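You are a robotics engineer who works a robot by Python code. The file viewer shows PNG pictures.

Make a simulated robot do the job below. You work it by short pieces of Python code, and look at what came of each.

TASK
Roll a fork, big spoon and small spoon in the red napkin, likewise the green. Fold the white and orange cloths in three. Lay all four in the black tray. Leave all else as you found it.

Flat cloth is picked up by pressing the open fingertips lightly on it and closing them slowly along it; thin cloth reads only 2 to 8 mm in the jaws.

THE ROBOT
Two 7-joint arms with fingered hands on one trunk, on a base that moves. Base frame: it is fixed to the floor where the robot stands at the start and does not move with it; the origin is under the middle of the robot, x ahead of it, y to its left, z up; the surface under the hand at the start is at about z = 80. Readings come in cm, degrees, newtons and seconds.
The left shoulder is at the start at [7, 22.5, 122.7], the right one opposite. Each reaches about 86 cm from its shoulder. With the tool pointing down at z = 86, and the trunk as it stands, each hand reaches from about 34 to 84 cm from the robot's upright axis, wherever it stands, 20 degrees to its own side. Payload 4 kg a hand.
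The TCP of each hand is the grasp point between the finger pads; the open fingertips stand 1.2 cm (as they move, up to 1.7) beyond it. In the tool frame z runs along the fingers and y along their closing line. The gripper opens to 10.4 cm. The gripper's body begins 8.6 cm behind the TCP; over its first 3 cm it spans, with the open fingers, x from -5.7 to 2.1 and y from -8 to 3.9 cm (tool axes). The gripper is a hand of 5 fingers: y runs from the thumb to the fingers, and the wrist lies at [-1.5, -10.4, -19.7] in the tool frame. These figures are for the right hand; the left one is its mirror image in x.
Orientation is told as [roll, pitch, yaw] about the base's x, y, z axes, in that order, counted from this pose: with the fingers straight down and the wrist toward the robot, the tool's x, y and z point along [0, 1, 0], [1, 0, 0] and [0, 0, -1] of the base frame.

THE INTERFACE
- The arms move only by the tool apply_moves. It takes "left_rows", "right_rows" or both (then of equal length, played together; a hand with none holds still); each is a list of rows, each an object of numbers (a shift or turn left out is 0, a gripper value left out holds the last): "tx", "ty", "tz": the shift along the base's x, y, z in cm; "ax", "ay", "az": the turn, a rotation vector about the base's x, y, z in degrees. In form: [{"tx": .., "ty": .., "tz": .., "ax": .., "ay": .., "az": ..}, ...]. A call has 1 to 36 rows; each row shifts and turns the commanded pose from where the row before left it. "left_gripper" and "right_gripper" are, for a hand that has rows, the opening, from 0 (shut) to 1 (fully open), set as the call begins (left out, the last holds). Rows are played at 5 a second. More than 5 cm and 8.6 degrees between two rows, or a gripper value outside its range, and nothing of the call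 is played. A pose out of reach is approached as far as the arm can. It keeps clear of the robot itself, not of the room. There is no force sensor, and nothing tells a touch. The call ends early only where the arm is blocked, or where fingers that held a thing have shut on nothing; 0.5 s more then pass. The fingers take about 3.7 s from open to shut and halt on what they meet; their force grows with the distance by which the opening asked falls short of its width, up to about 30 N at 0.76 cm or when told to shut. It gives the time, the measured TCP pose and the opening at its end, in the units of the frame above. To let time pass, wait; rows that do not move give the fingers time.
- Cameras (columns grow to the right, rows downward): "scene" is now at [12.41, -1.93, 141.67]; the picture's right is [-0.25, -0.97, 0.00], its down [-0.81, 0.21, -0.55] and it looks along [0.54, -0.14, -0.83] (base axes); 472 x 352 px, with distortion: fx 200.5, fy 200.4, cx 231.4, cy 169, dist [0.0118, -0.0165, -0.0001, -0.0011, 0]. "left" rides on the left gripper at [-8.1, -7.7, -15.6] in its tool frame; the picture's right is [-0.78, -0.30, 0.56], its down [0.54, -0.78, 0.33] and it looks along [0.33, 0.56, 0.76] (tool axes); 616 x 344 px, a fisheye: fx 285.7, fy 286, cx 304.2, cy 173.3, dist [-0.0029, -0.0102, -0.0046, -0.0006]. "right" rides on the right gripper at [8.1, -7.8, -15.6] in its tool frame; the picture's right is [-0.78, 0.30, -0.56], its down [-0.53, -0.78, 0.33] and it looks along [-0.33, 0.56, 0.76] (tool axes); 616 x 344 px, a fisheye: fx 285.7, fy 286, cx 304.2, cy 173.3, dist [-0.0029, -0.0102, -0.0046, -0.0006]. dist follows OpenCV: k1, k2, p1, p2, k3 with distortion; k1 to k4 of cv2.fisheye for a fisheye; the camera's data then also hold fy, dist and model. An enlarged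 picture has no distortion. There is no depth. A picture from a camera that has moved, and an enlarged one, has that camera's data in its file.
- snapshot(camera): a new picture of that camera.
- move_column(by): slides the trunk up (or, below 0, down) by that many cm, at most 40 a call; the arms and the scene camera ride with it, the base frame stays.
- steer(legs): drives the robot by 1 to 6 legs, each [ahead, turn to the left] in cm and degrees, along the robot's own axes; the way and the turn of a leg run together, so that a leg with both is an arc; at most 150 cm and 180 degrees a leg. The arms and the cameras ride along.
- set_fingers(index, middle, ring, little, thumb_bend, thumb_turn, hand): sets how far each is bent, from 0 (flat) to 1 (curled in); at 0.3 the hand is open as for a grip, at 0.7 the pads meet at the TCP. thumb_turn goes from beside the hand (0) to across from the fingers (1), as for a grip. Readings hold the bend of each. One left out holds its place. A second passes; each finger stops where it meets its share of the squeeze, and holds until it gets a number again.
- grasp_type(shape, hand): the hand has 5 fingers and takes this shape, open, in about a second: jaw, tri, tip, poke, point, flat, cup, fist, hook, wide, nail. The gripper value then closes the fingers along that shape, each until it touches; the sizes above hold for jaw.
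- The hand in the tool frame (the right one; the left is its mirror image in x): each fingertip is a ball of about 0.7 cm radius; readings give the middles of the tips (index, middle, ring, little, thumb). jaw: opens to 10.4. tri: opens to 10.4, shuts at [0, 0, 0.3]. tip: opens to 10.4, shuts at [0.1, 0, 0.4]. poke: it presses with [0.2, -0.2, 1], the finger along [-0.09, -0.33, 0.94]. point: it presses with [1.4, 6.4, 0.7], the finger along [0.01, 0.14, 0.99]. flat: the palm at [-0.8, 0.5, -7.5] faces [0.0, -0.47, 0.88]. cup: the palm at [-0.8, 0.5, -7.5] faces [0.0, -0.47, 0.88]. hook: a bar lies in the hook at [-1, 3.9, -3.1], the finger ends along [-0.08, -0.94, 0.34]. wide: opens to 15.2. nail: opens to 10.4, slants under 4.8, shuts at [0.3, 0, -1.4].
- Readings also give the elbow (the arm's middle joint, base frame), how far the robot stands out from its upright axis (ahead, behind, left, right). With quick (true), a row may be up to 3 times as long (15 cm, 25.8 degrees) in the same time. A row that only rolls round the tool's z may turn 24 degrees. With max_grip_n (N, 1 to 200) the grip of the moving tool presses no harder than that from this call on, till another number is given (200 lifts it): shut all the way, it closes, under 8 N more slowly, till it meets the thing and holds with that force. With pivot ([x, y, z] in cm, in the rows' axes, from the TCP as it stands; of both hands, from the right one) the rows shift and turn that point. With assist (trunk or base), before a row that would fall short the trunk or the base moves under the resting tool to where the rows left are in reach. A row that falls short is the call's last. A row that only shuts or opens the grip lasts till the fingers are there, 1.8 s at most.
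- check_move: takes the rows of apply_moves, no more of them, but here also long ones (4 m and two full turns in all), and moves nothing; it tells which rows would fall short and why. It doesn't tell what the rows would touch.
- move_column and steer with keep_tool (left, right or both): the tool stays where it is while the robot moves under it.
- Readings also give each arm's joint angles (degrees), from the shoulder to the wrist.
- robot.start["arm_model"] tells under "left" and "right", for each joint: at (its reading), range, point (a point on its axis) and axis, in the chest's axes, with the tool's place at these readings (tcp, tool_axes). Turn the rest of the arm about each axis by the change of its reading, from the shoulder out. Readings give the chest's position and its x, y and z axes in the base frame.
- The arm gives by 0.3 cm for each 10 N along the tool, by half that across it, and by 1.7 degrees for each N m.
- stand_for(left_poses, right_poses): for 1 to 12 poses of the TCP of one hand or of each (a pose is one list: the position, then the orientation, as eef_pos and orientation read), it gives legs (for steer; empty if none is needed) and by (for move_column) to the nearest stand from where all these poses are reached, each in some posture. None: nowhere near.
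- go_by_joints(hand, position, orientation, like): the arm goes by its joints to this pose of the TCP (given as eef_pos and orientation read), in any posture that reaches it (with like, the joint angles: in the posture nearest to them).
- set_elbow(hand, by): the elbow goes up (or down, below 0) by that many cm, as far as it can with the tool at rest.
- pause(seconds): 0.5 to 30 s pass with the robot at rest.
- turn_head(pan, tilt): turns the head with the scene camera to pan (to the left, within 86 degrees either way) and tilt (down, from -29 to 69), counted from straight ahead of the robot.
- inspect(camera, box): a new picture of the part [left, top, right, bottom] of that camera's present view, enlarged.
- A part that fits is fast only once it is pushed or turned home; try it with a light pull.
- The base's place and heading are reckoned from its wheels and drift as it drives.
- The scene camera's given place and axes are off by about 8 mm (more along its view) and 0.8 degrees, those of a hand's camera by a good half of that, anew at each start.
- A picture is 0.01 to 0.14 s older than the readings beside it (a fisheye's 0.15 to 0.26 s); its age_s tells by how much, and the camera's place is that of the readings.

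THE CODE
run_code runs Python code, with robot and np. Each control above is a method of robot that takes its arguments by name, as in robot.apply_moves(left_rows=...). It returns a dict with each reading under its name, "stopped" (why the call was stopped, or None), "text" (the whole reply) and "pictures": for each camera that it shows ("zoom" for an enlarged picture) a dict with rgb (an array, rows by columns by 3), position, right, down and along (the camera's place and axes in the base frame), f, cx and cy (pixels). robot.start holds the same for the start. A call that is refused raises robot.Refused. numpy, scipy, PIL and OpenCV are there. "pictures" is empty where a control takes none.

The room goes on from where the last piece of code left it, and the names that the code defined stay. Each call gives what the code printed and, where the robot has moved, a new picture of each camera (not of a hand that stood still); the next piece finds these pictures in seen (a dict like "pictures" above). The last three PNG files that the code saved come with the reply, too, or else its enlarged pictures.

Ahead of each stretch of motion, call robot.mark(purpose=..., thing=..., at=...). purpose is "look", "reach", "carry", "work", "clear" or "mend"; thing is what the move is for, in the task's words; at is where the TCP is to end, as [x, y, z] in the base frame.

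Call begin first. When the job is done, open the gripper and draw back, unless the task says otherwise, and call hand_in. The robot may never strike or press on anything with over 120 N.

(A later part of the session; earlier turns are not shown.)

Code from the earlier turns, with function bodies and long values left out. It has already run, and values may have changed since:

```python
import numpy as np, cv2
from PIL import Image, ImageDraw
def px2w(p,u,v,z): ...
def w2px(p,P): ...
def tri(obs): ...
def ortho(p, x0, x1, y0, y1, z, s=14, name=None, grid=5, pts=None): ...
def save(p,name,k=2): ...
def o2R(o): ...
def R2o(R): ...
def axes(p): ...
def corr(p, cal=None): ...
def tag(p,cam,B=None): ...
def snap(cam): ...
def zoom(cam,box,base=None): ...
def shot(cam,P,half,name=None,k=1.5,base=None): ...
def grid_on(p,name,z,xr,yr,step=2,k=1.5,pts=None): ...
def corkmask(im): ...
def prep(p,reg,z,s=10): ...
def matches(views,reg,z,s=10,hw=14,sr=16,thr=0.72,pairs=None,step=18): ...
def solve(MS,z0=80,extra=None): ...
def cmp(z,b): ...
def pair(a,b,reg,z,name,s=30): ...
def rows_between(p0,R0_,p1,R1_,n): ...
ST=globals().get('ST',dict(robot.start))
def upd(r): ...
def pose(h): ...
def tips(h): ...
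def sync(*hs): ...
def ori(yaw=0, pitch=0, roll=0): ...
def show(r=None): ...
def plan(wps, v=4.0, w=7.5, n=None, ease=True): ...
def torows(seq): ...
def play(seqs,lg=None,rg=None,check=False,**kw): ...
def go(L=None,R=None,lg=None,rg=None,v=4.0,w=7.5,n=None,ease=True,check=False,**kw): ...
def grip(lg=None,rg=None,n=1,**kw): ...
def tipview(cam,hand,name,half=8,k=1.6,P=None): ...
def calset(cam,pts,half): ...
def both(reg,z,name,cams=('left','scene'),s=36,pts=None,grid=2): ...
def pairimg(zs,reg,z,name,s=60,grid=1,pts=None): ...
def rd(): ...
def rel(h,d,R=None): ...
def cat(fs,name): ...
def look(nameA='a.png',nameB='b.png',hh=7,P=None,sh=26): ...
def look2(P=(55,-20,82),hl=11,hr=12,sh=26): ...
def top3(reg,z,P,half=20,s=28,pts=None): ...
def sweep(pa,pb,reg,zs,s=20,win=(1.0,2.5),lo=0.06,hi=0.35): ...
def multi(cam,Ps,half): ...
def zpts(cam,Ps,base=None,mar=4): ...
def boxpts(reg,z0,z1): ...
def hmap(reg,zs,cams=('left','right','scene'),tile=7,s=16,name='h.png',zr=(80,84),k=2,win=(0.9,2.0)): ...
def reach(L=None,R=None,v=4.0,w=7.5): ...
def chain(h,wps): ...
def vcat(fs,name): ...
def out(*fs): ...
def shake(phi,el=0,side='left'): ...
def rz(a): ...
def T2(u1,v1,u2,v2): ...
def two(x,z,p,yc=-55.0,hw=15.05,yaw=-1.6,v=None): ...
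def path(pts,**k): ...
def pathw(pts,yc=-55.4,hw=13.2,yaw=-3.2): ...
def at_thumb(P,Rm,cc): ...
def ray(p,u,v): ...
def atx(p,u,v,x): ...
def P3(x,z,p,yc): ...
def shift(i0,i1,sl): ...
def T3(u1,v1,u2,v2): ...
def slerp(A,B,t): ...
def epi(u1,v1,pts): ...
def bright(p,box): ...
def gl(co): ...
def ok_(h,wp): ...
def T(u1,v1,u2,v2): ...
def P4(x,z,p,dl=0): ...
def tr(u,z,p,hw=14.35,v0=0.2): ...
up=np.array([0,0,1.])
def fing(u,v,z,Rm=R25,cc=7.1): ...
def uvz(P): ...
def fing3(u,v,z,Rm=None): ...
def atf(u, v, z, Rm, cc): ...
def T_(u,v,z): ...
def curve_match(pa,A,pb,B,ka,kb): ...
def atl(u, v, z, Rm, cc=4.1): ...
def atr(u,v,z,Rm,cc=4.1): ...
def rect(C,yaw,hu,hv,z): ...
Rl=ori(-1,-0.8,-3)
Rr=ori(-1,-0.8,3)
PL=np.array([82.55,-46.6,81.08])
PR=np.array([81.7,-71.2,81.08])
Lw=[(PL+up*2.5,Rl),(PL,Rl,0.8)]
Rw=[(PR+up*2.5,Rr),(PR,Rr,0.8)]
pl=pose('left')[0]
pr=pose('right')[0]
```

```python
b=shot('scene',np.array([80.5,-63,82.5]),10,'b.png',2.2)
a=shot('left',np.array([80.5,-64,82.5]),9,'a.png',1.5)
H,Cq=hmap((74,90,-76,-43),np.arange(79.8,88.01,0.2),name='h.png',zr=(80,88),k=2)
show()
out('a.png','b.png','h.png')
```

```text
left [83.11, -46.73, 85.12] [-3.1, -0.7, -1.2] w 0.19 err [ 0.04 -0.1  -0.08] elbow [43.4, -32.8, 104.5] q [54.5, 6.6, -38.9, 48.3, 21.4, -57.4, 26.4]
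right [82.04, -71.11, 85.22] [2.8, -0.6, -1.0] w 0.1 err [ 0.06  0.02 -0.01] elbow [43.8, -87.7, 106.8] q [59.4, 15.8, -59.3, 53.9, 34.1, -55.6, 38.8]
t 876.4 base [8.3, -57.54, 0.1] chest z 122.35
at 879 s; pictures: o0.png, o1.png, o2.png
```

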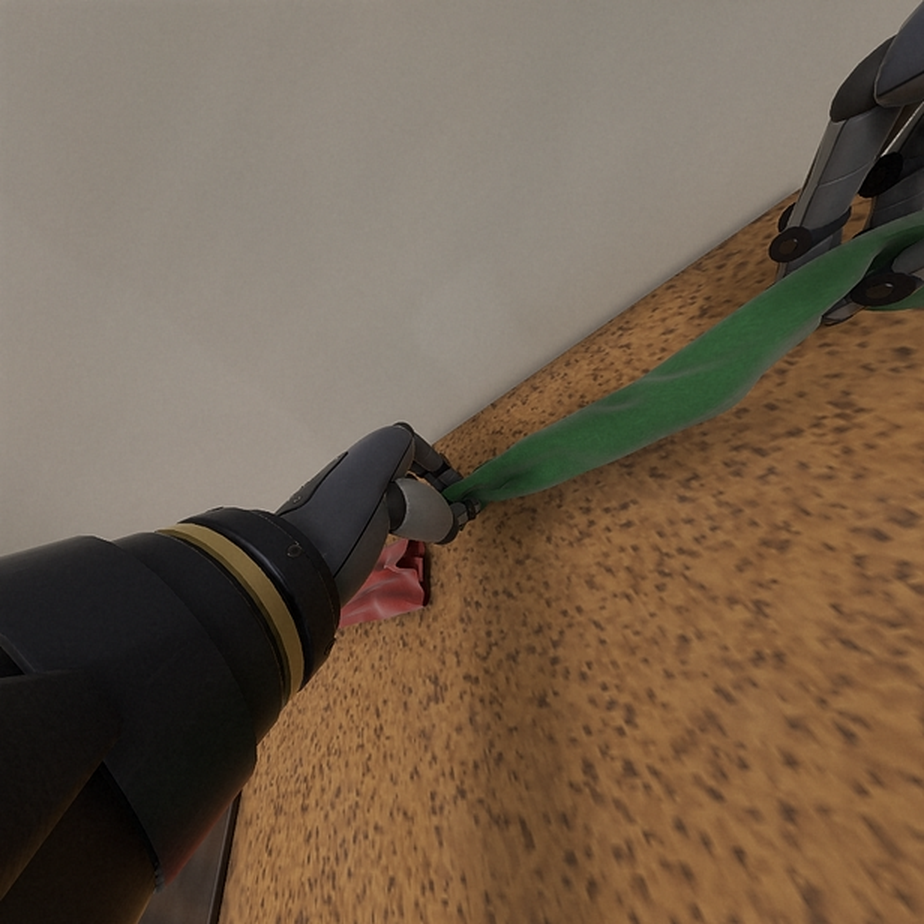

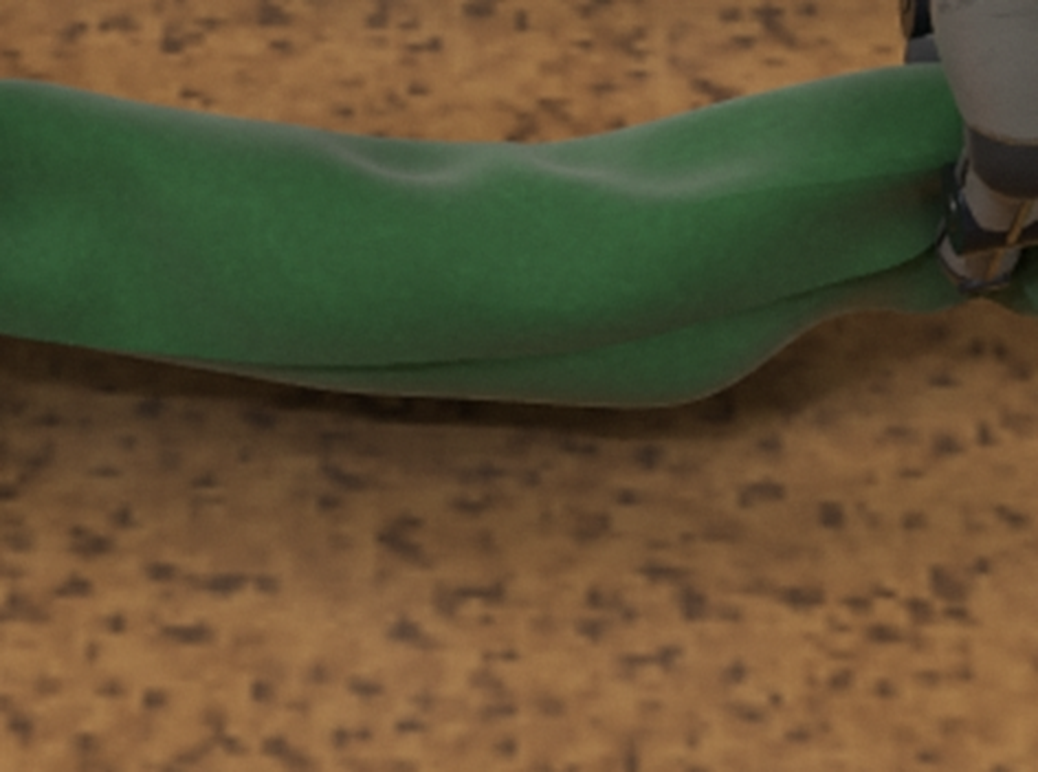

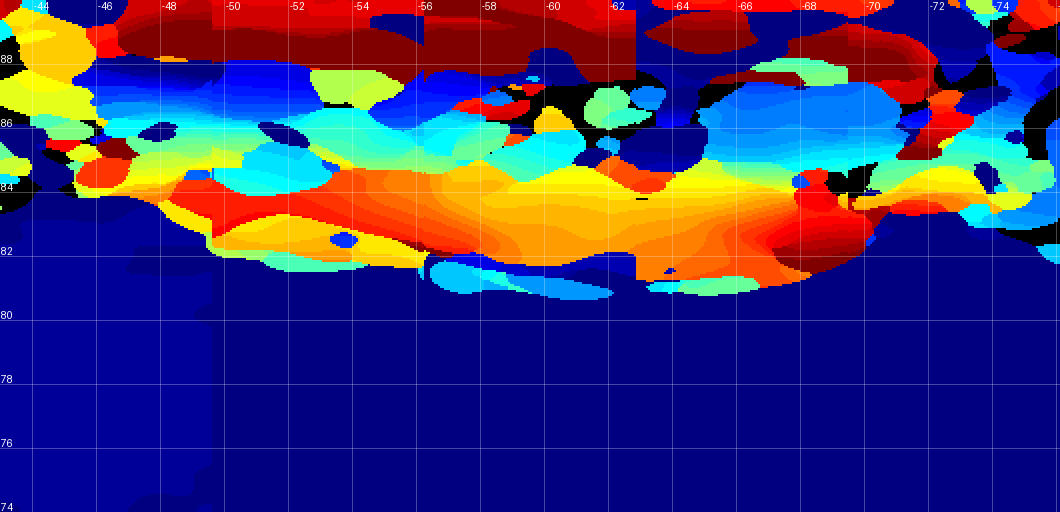

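```python
def belly(name):
    pl,pr=pose('left')[0],pose('right')[0];c=(pl+pr)/2
    p=shot('scene',c-up*1.5,17)
    hd=np.radians(ST['robot x, y, heading'][2]);f=np.array([np.cos(hd),np.sin(hd),0]);l=(pl-pr)/np.linalg.norm(pl-pr)
    # picture on a plane through the pinch line, facing the camera
    n=np.array(p['position'])-c;n-=l*(n@l);n/=np.linalg.norm(n);dn=np.cross(l,n);dn*=-np.sign(dn[2])
    s=30;aa,bb=np.meshgrid(np.arange(17,-17,-1/s),np.arange(-5,8,1/s))
    uv=w2px(p,(c+aa[...,None]*l+bb[...,None]*dn).reshape(-1,3)).reshape(*aa.shape,2).astype(np.float32)
    I=Image.fromarray(cv2.remap(p['rgb'],uv[...,0],uv[...,1],cv2.INTER_CUBIC));d=ImageDraw.Draw(I,'RGBA')
    for k in range(-4,8,1): d.line([(0,(k+5)*s),(I.width,(k+5)*s)],fill=(255,255,255,60));d.text((0,(k+5)*s),str(k))
    I.save(name);return I
I0=belly('t0.png')
pl=pose('left')[0];pr=pose('right')[0]
Rl2=ori(-1,-3,-3);Rr2=ori(-1,-3,3)
Lw=[(np.array([82.0,-46.6,88.0]),Rl),(np.array([72.0,-46.3,89.5]),Rl2)];Rw=[(np.array([81.0,-71.2,88.2]),Rr),(np.array([71.5,-70.9,89.8]),Rr2)]
if reach(L=Lw,R=Rw,v=1.5):
    go(L=Lw,R=Rw,v=1.5)
    rd();I1=belly('t1.png')
    I=Image.new('RGB',(I0.width,I0.height*2));I.paste(I0,(0,0));I.paste(I1,(0,I0.height));I.save('c.png')
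    a,b,c=look(P=np.array([72,-59,87]),sh=20,hh=8)
    print(ST['left_fingertips'],ST['right_fingertips'],ST['left_gripper_width'],ST['right_gripper_width'])
    out('a.png','b.png','c.png')
```

```text
10 rows ok
[[-0.12, 0.97, 0.48], [1.16, 0.62, 0.25], [2.78, 0.06, 0.0], [4.26, 0.26, -1.2], [-0.31, -0.62, 0.08]] [[0.6, 0.79, 0.52], [-1.1, 0.77, 0.39], [-2.81, -0.04, -0.04], [-4.3, 0.23, -1.22], [-0.17, -0.4, 0.07]] 0.15 0.09
at 882 s; pictures: scene, right, left, o0.png, o1.png, o2.png
```

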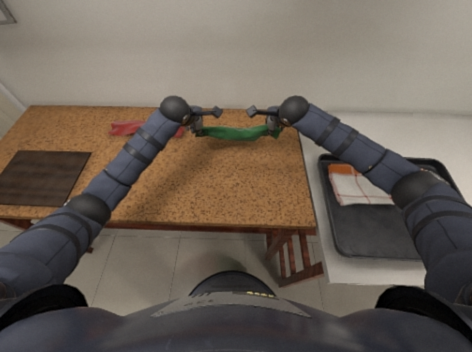

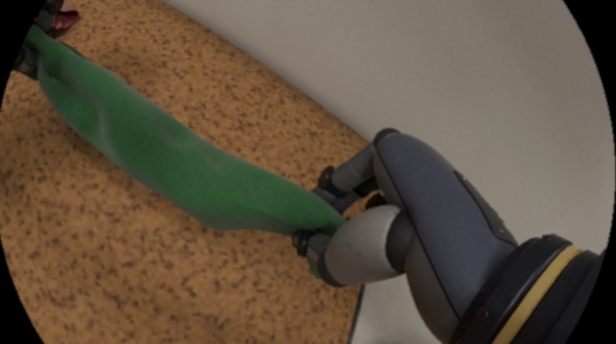

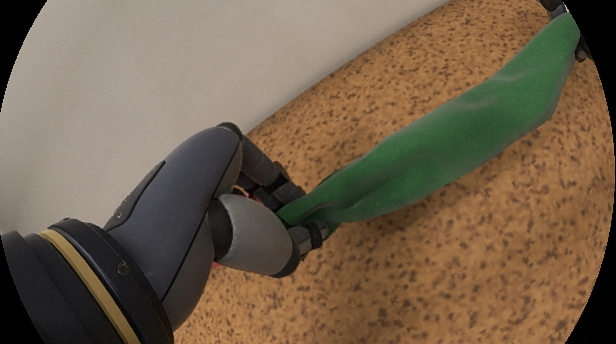

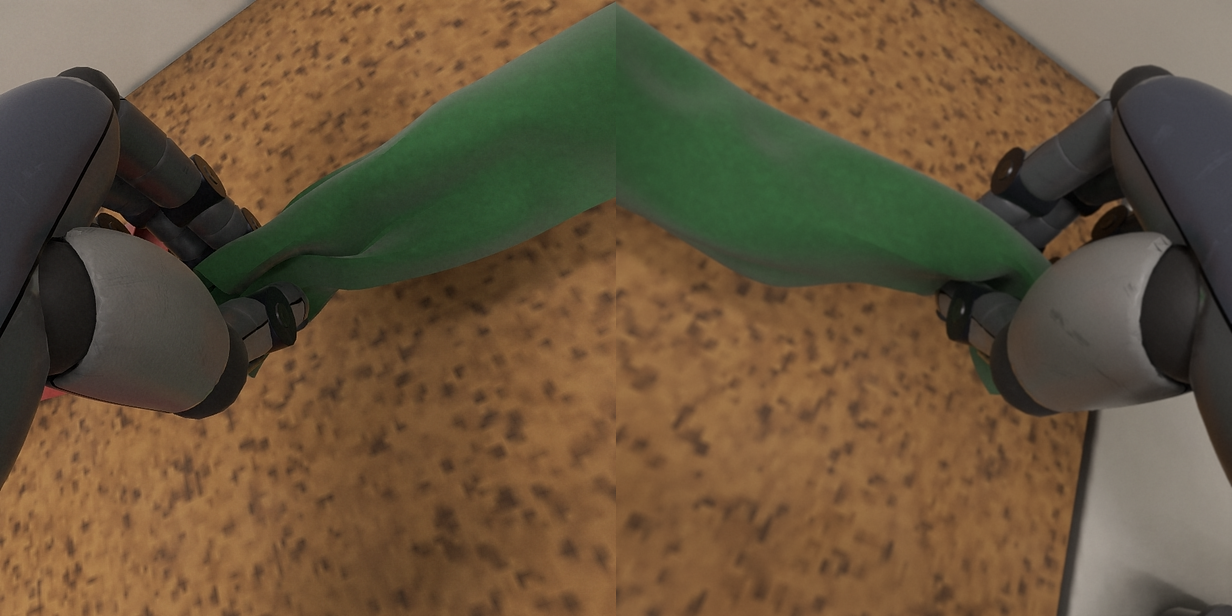

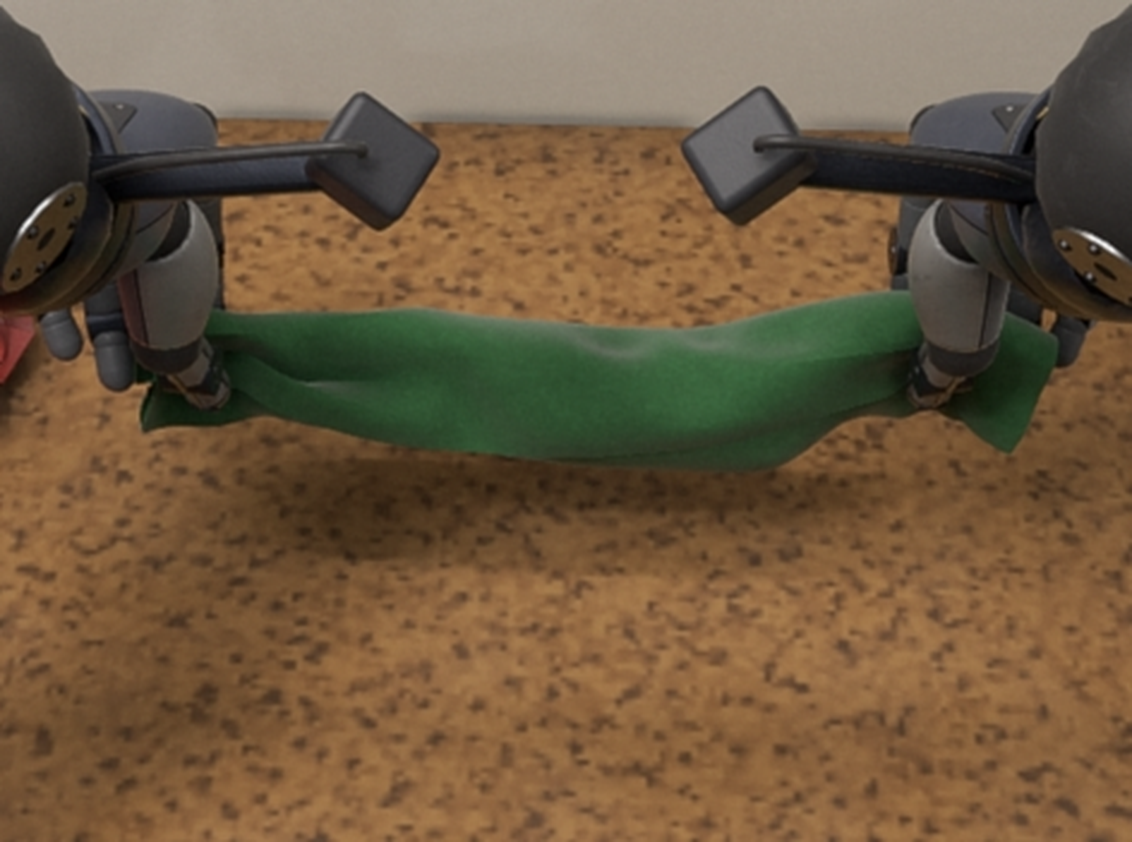

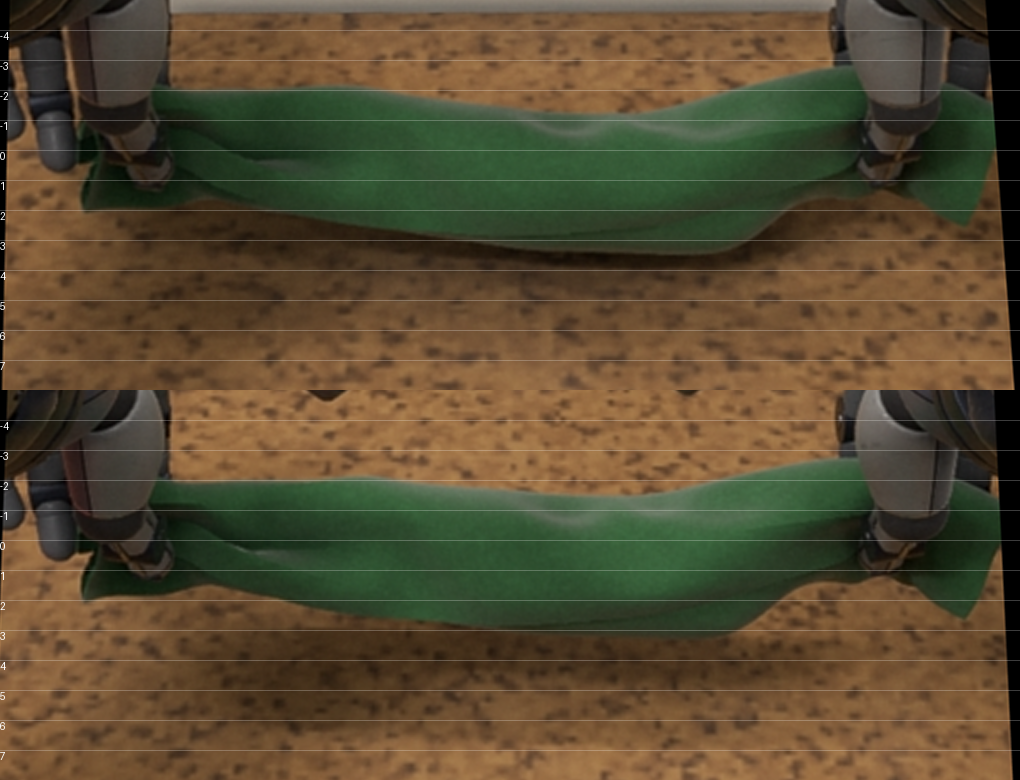

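```python
reg=(25,72,-138,-82)
z=zpts('scene',boxpts(reg,80,84))
ortho(z,*reg,83.2,s=16,name='b.png',grid=5)
def test_stance(bx,by,bh,poses):
    b=np.array(ST['robot x, y, heading'],float);Q=rz(b[2]-bh);res=[]
    for h,(P,Rm) in poses:
        P2=np.r_[b[:2],0]+Q@(np.array(P)-[bx,by,0]);R2=Q@Rm
        p0,R0_=pose(h)
        res.append(ok_(h,[((p0+P2)/2+up*3,slerp(R0_,R2,0.5)),(P2,R2)]))
    return res
TCg=np.array([49.7,-109.6,0]);TYg=-2.5
for u in (-4.5,-11.5):
  c=TCg+rz(TYg)@np.array([u,0,0]);l=rz(TYg)@np.array([0,12.3,0])
  for bh in (-35,-45,-55):
    for dy in (0,-12):
      P=[('left',(c+l+up*81.6,ori(TYg+dy,0,0))),('right',(c-l+up*81.6,ori(TYg+dy,0,0)))]
      print(u,bh,dy,test_stance(8.3,-57.5,bh,P))
out('b.png')
```

```text
-4.5 -35 0 [True, True]
-4.5 -35 -12 [True, True]
-4.5 -45 0 [True, True]
-4.5 -45 -12 [True, True]
-4.5 -55 0 [True, False]
-4.5 -55 -12 [True, True]
-11.5 -35 0 [True, True]
-11.5 -35 -12 [True, True]
-11.5 -45 0 [True, True]
-11.5 -45 -12 [True, True]
-11.5 -55 0 [True, True]
-11.5 -55 -12 [True, True]
at 882 s; pictures: scene, b.png, o0.png
```

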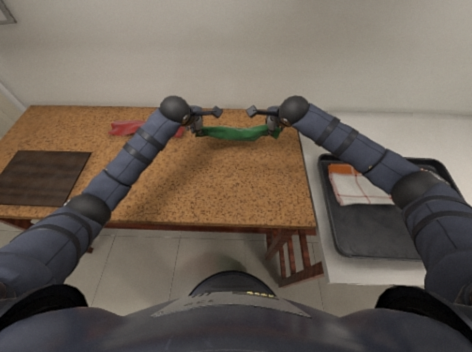

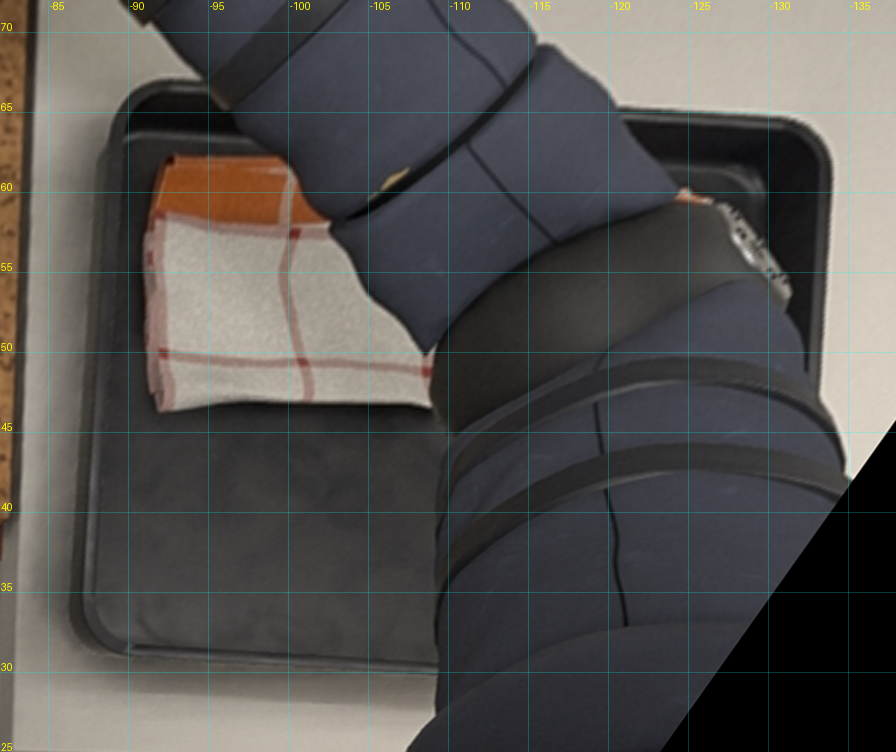

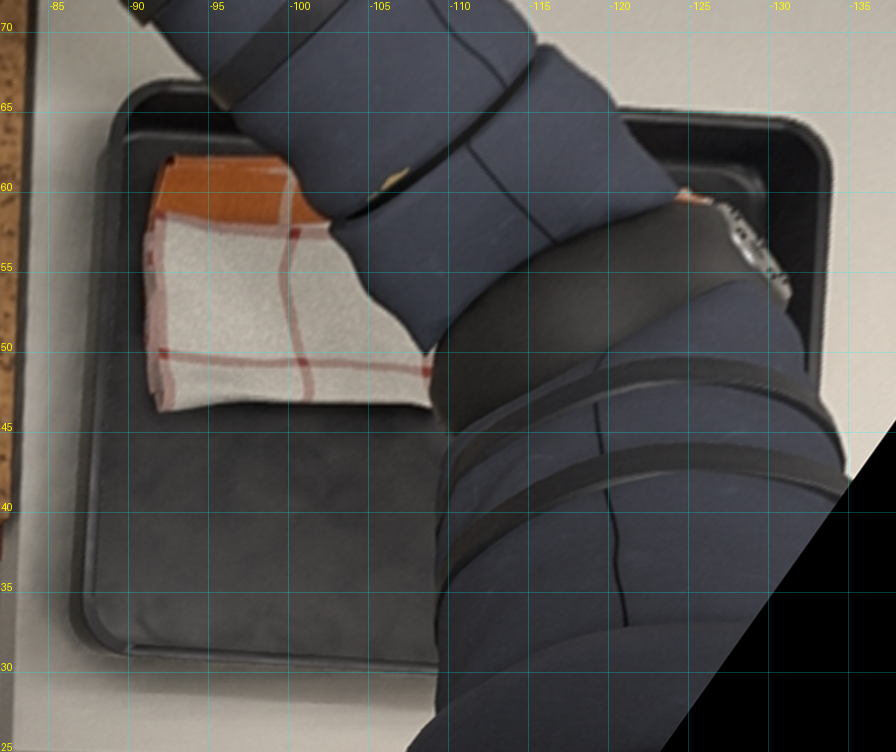

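```python
robot.mark(purpose='carry',thing='green napkin roll',at=[42.5,-122.0,82.0])
upd(robot.steer(legs=[[0,-41.0]]));sync();show();print(ST['stopped'])
print(ST['left_fingertips'],ST['right_fingertips'])
reg=(25,72,-138,-82)
z=zpts('scene',boxpts(reg,80,84))
ortho(z,*reg,83.2,s=16,name='b.png',grid=2)
belly('c.png')
out('b.png','c.png')
```

```text
left [64.72, -89.35, 89.53] [-3.0, -3.0, -40.6] w 0.1 err [0. 0. 0.] elbow [51.2, -51.0, 99.3] q [40.0, 19.6, -39.5, 91.0, 17.8, -76.9, 38.8]
right [48.74, -107.94, 89.76] [2.9, -2.8, -40.7] w 0.09 err [0. 0. 0.] elbow [7.9, -106.7, 105.5] q [52.6, 31.2, -60.5, 92.7, 28.5, -71.6, 55.5]
t 898.4 base [9.01, -57.89, -40.1] chest z 122.44
None
[[-0.08, 0.94, 0.44], [1.16, 0.62, 0.25], [2.78, 0.06, 0.0], [4.31, 0.25, -1.29], [-0.36, -0.5, 0.08]] [[0.6, 0.79, 0.52], [-1.1, 0.77, 0.39], [-2.81, -0.04, -0.04], [-4.3, 0.23, -1.22], [-0.2, -0.4, 0.05]]
at 899 s; pictures: scene, right, left, c.png, o0.png, o1.png
```

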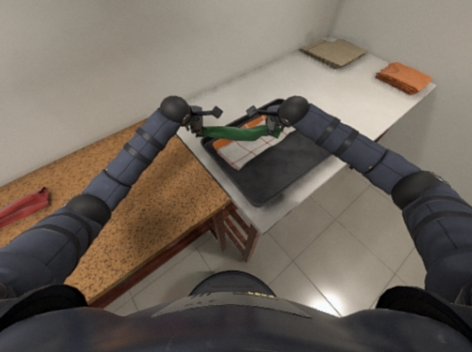

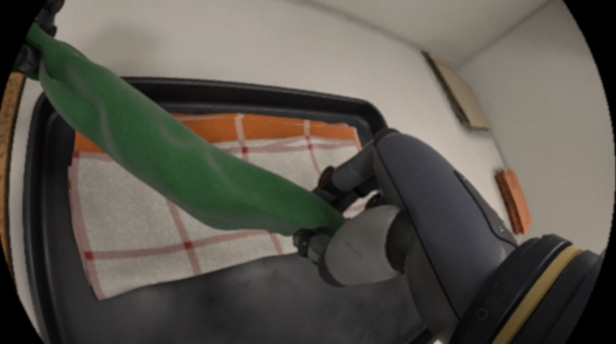

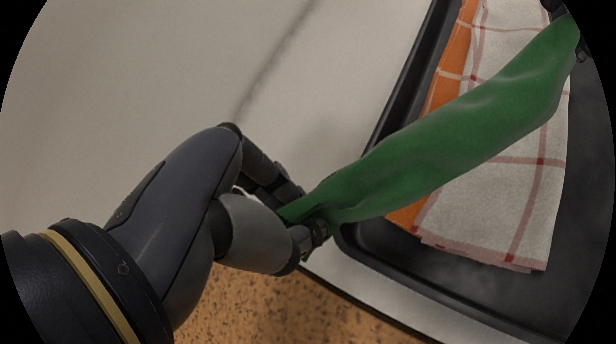

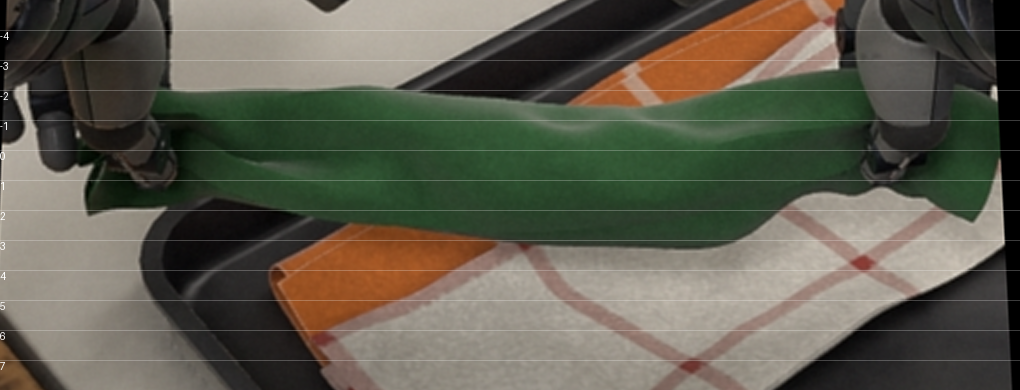

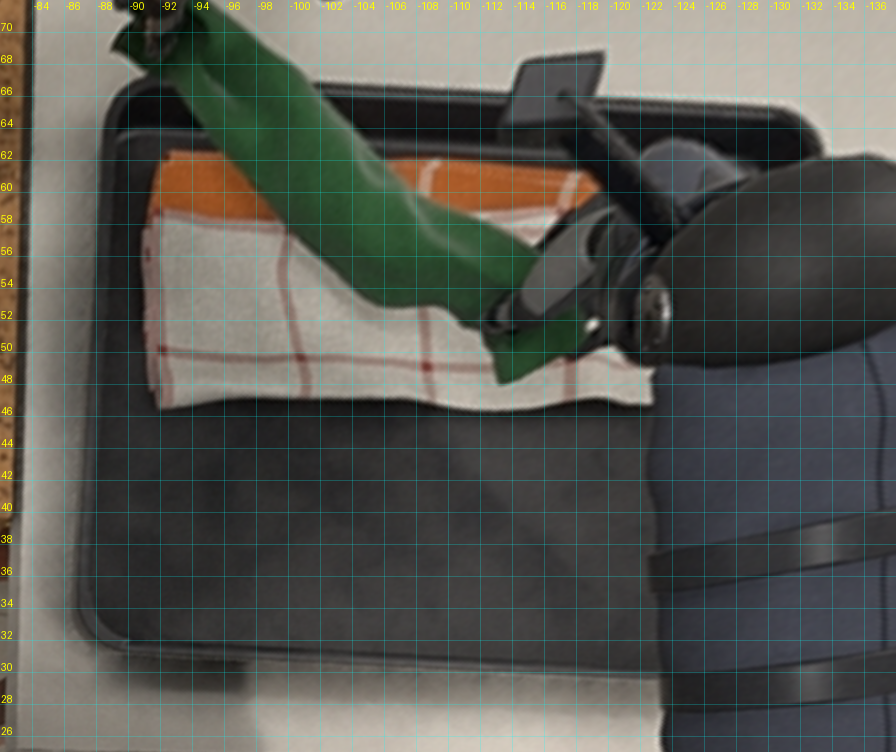

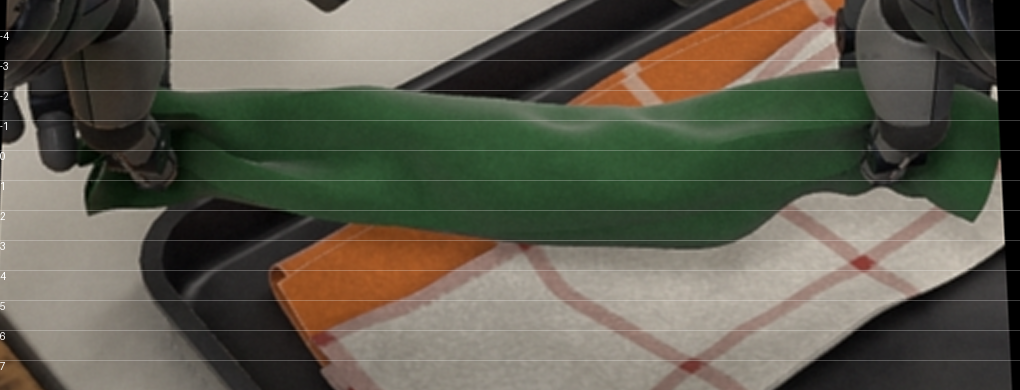

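```python
TC=np.array([48.3,-109.7,0.]);TY=-3.3;ub=rz(TY)@np.array([1.,0,0]);vb=rz(TY)@np.array([0,1.,0])
def pair(c,yaw,pitch,hw,dz=0.0,roll=3):
    l=rz(yaw)@np.array([0,hw,0]);c=np.array(c,float)
    return (c+l-up*dz/2,ori(yaw,pitch,-roll)),(c-l+up*dz/2,ori(yaw,pitch,roll))
def pairs(lst):
    P=[pair(*a) for a in lst];return [p[0] for p in P],[p[1] for p in P]
pl,pr=pose('left')[0],pose('right')[0];c0=(pl+pr)/2;hw=np.linalg.norm((pl-pr)[:2])/2;print(c0,hw)
c1=T_(-3.4,0.0,87.5)
lst=[(c0+(c1-c0)*t*np.array([1,1,0])+up*(0 if t<1 else -1.2),-40.7+(TY+40.7)*t,-3+8*t,hw,0.3) for t in (0.25,0.5,0.75,1.0)]+[(T_(-3.4,0,84.6),TY,5,hw,0.3)]
Lw,Rw=pairs(lst)
L2,R2=pairs([(T_(-5.0,0,83.3),TY,-10,hw),(T_(-6.0,0,82.3),TY,-25,hw)])
if reach(L=Lw+L2,R=Rw+R2,v=2.2,w=5):
    robot.mark(purpose='carry',thing='green napkin roll',at=[float(x) for x in R2[-1][0]])
    go(L=Lw,R=Rw,v=2.0,w=4)
    rd();show()
    a,b,c=look(P=T_(-4,0,83),sh=24,hh=8)
    belly('c.png')
    out('a.png','b.png','c.png')
```

```text
[ 56.73  -98.645  89.645] 12.25712547867566
19 rows ok
left [45.64, -97.25, 84.43] [-2.8, 5.0, -3.4] w 0.1 err [ 0.03  0.02 -0.02] elbow [44.2, -64.3, 100.8] q [47.3, -5.2, -65.4, 75.4, 8.1, -103.1, 96.6]
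right [44.2, -121.77, 84.8] [3.0, 5.1, -3.3] w 0.0 err [-0.   -0.03  0.05] elbow [8.8, -108.1, 108.6] q [59.2, 32.2, -56.1, 51.3, 77.4, -58.2, -28.3]
t 902.7 base [9.01, -57.89, -40.0] chest z 122.36
at 903 s; pictures: scene, right, left, o0.png, o1.png, o2.png
```

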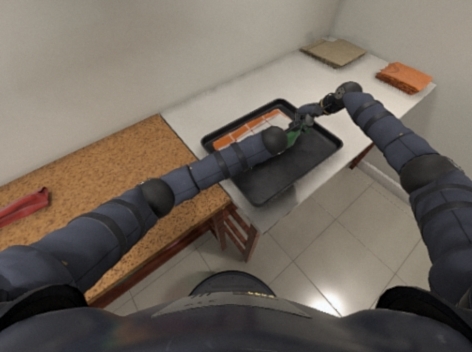

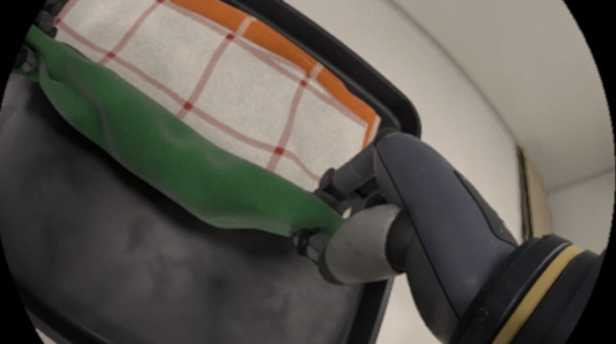

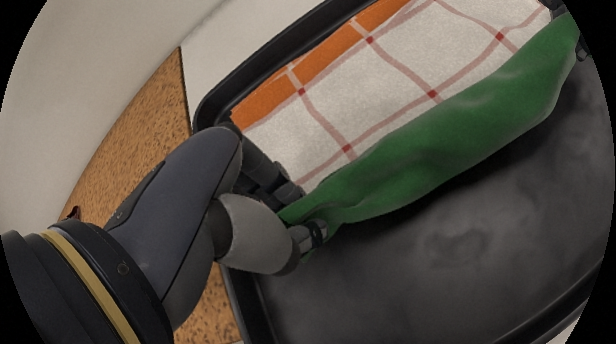

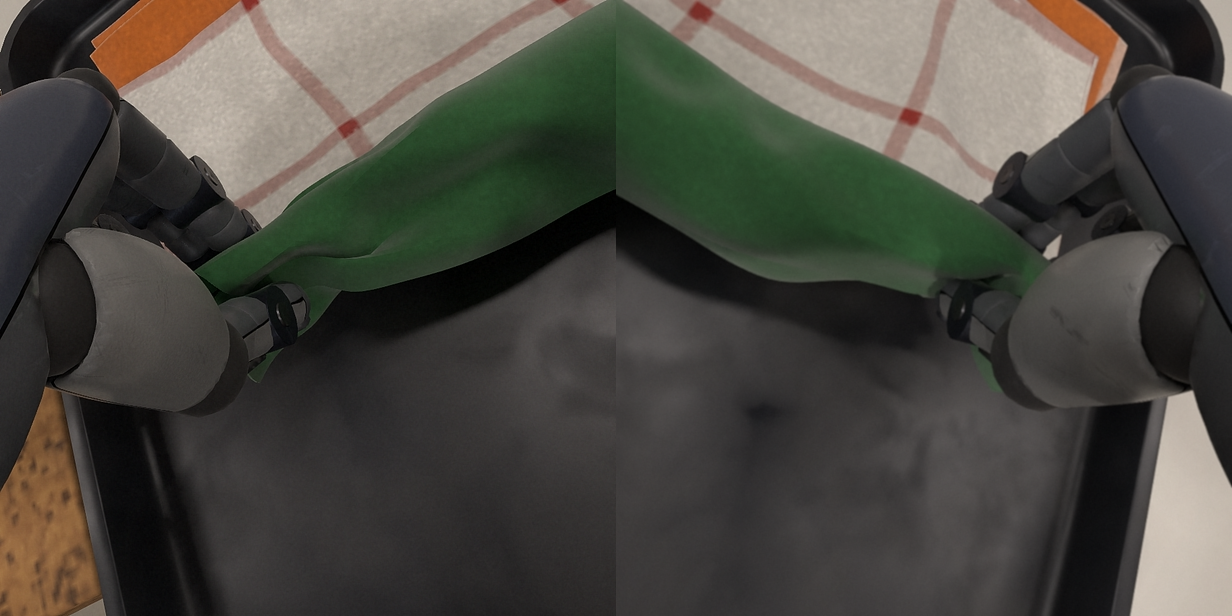

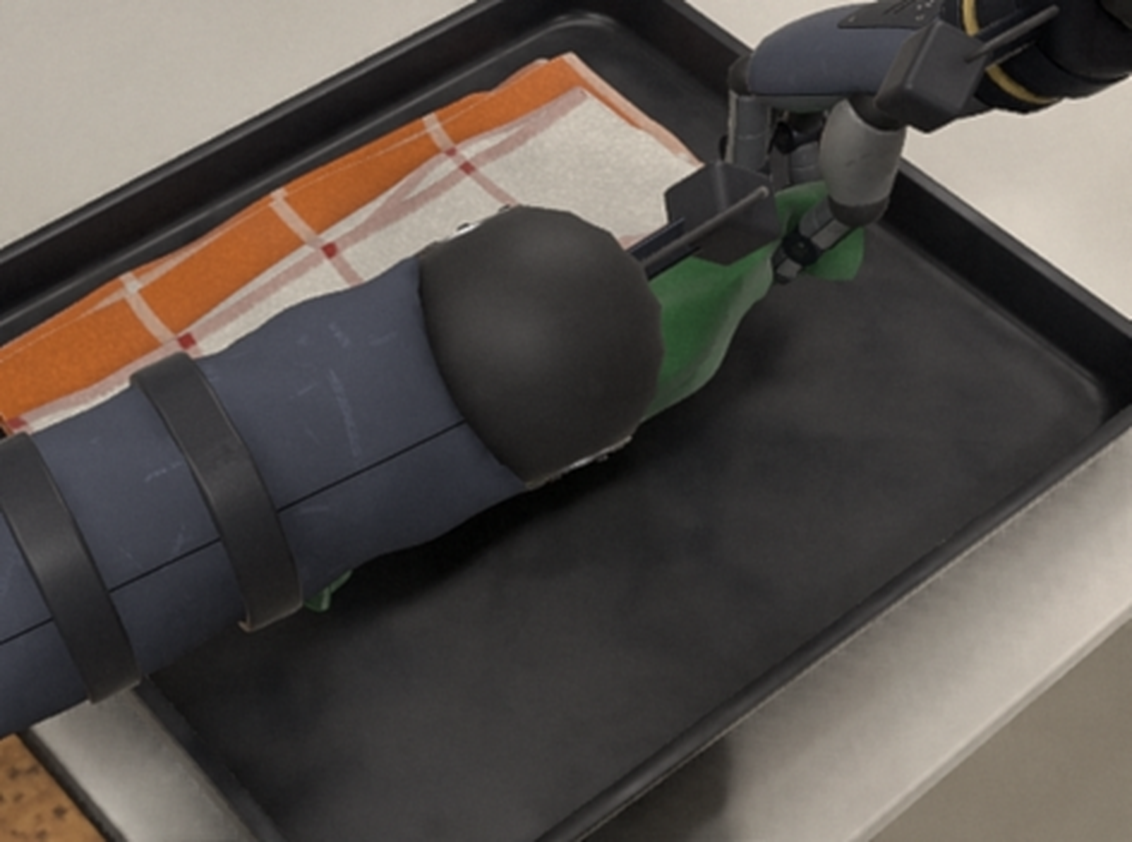

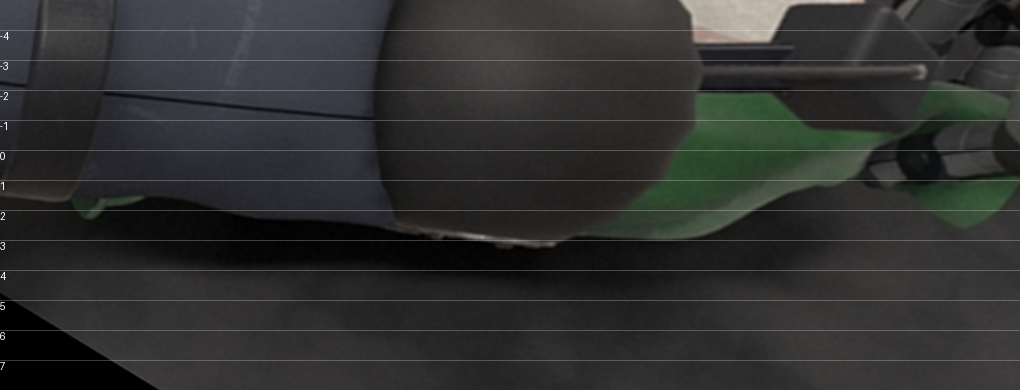

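```python
L2,R2=pairs([(T_(-3.5,0,83.7),TY,3,hw,0.2),(T_(-4.7,0,82.8),TY,-10,hw),(T_(-5.6,0,82.15),TY,-22,hw)])
if reach(L=L2,R=R2,v=0.8,w=5):
    go(L=L2,R=R2,v=0.8,w=5)
    rd();show()
    print(uvz(tips('left')).round(2),uvz(tips('right')).round(2))
    a,b,c=look(P=T_(-4,0,83),sh=24,hh=8)
    out('a.png','b.png')
```

```text
8 rows ok
left [43.41, -97.14, 82.14] [-3.3, -21.9, -3.1] w 0.1 err [-0.    0.   -0.01] elbow [41.6, -66.9, 101.7] q [49.4, -11.4, -90.8, 68.2, -3.8, -107.9, 114.0]
right [41.97, -121.64, 82.35] [3.0, -22.1, -3.5] w 0.0 err [-0.03 -0.03  0.2 ] elbow [-0.3, -105.7, 102.3] q [36.4, 39.5, -37.8, 63.1, 98.8, -36.9, -55.5]
t 905.2 base [9.01, -57.89, -40.0] chest z 122.44
[[-4.57 12.16 82.09]
 [-4.92 13.4  82.08]
 [-5.5  15.03 82.01]
 [-5.78 16.63 83.2 ]
 [-6.05 11.89 81.9 ]] [[ -4.6  -11.88  82.23]
 [ -4.72 -13.46  82.25]
 [ -5.64 -15.09  82.24]
 [ -5.8  -16.56  83.33]
 [ -5.92 -12.44  82.14]]
at 905 s; pictures: scene, right, left, b.png, o0.png, o1.png
```

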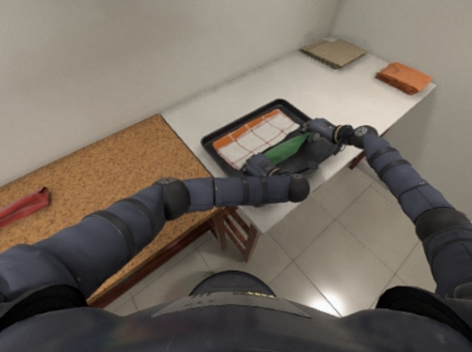

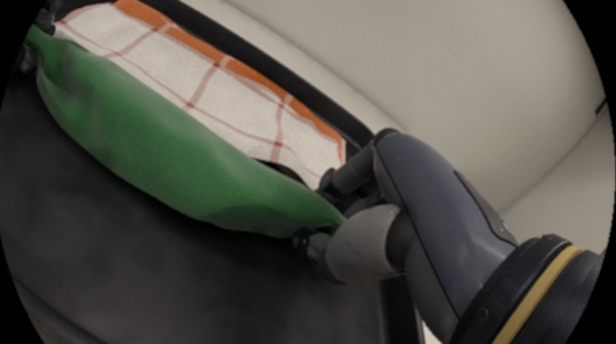

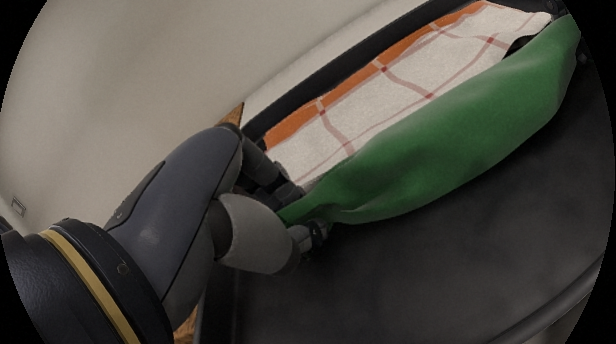

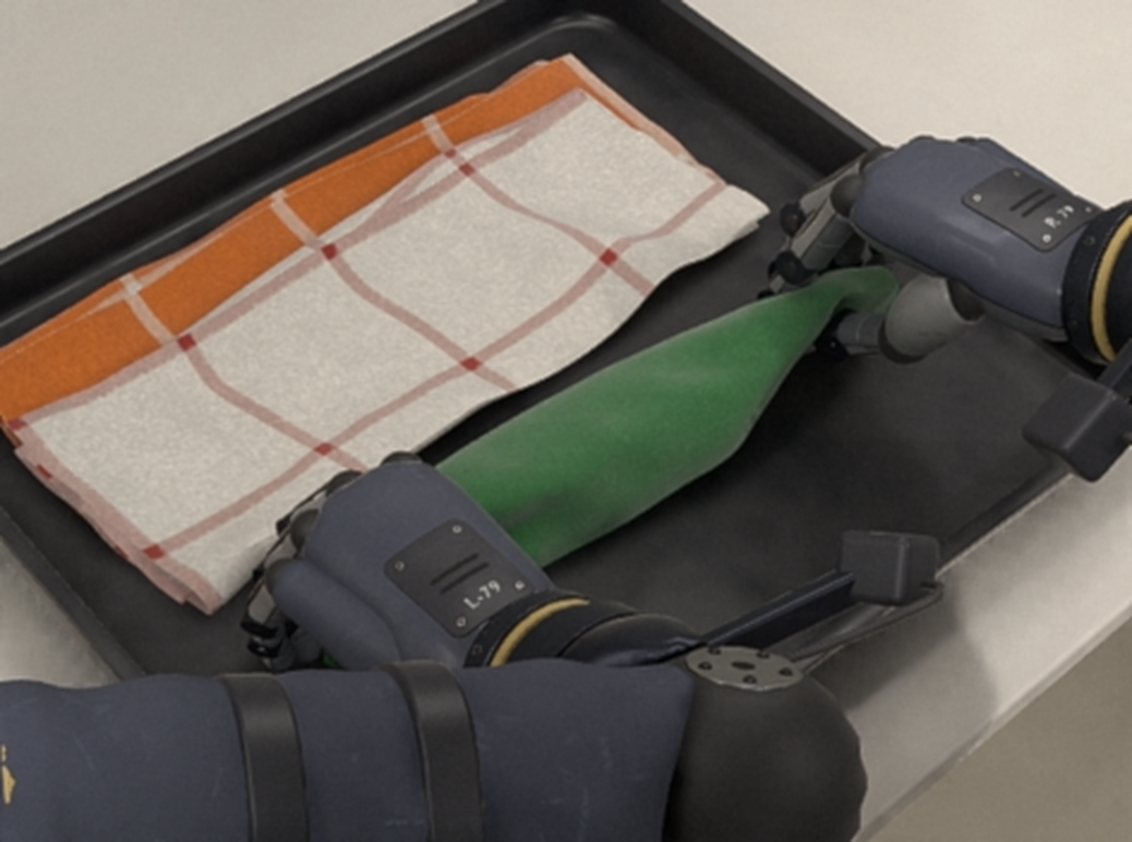

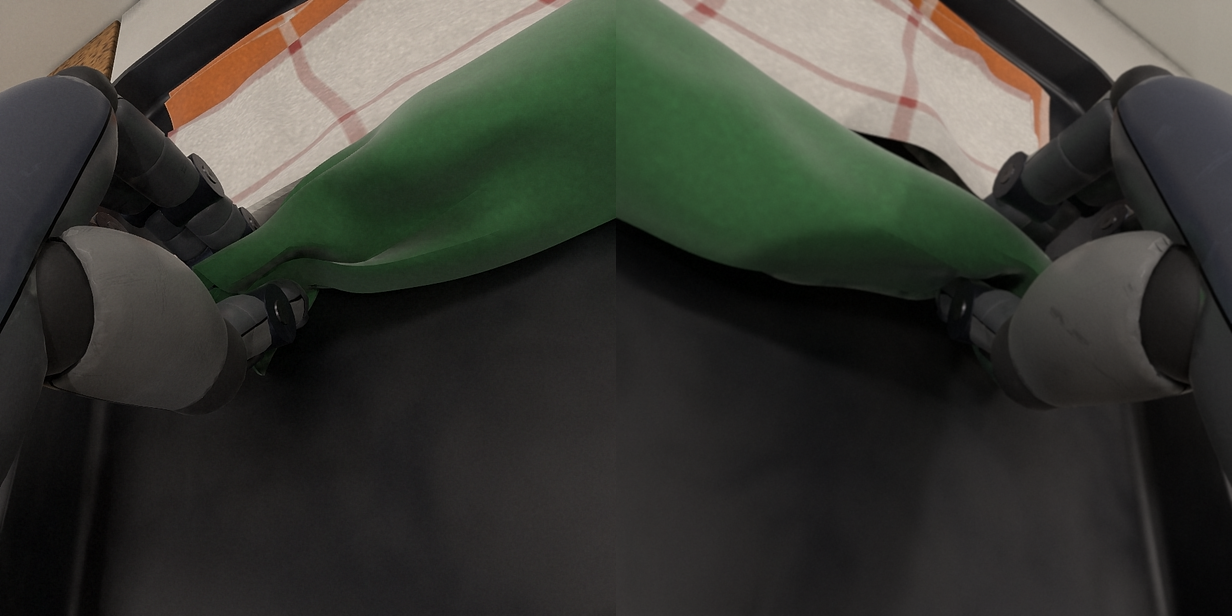

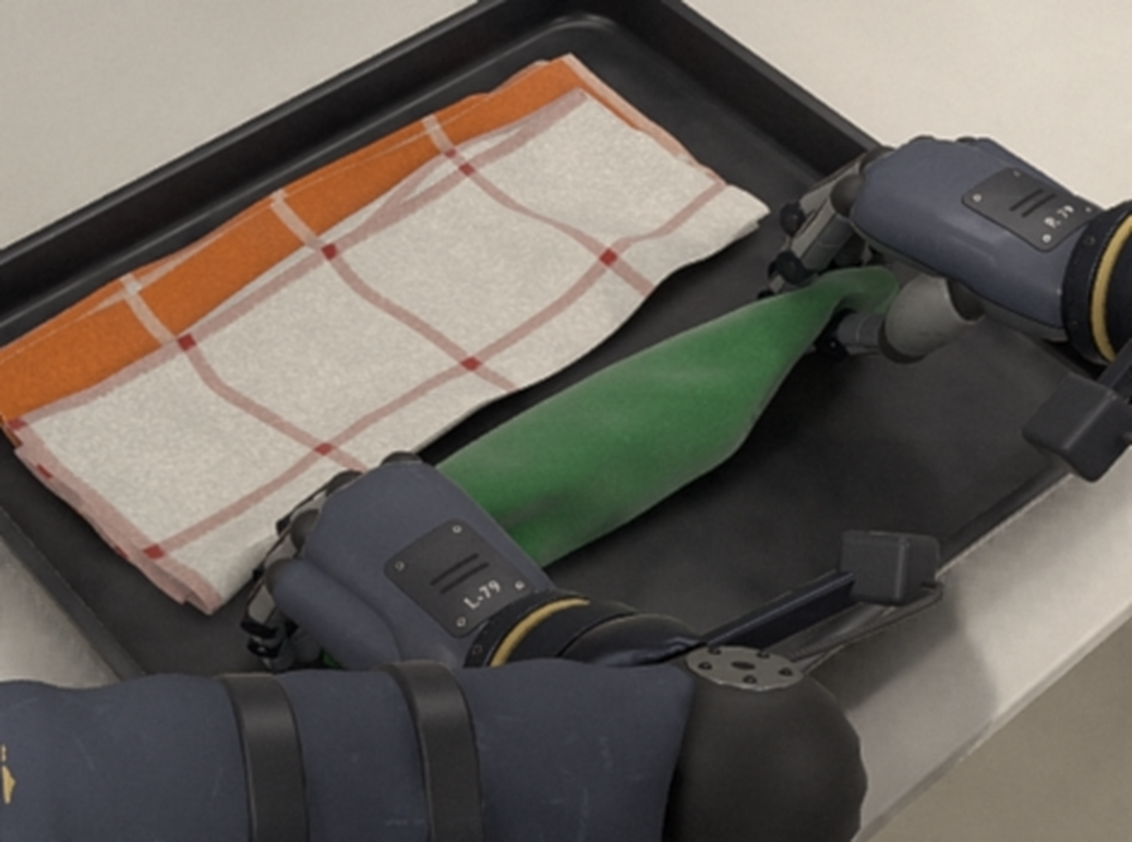

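```python
robot.mark(purpose='clear',thing='green napkin roll',at=[float(x) for x in T_(-5.5,-14,92)])
L1,R1=pairs([(T_(-5.3,0,82.3),TY,-10,hw+0.1)])
go(L=L1,R=R1,lg=0.42,rg=0.42,n=8,ease=False)
rd();a,b,c=look(P=T_(-4,0,83),sh=24,hh=7)
print(uvz(tips('left')).round(2),uvz(tips('right')).round(2))
out('a.png','b.png')
```

```text
[[-2.4  11.76 82.45]
 [-2.29 13.46 82.35]
 [-2.4  15.15 82.69]
 [-2.4  16.68 83.73]
 [-8.25 12.41 81.45]] [[ -2.29 -11.74  82.56]
 [ -2.26 -13.49  82.53]
 [ -2.37 -15.1   82.68]
 [ -2.41 -16.76  83.9 ]
 [ -8.2  -12.3   81.55]]
at 907 s; pictures: scene, right, left, b.png, o0.png, o1.png
```

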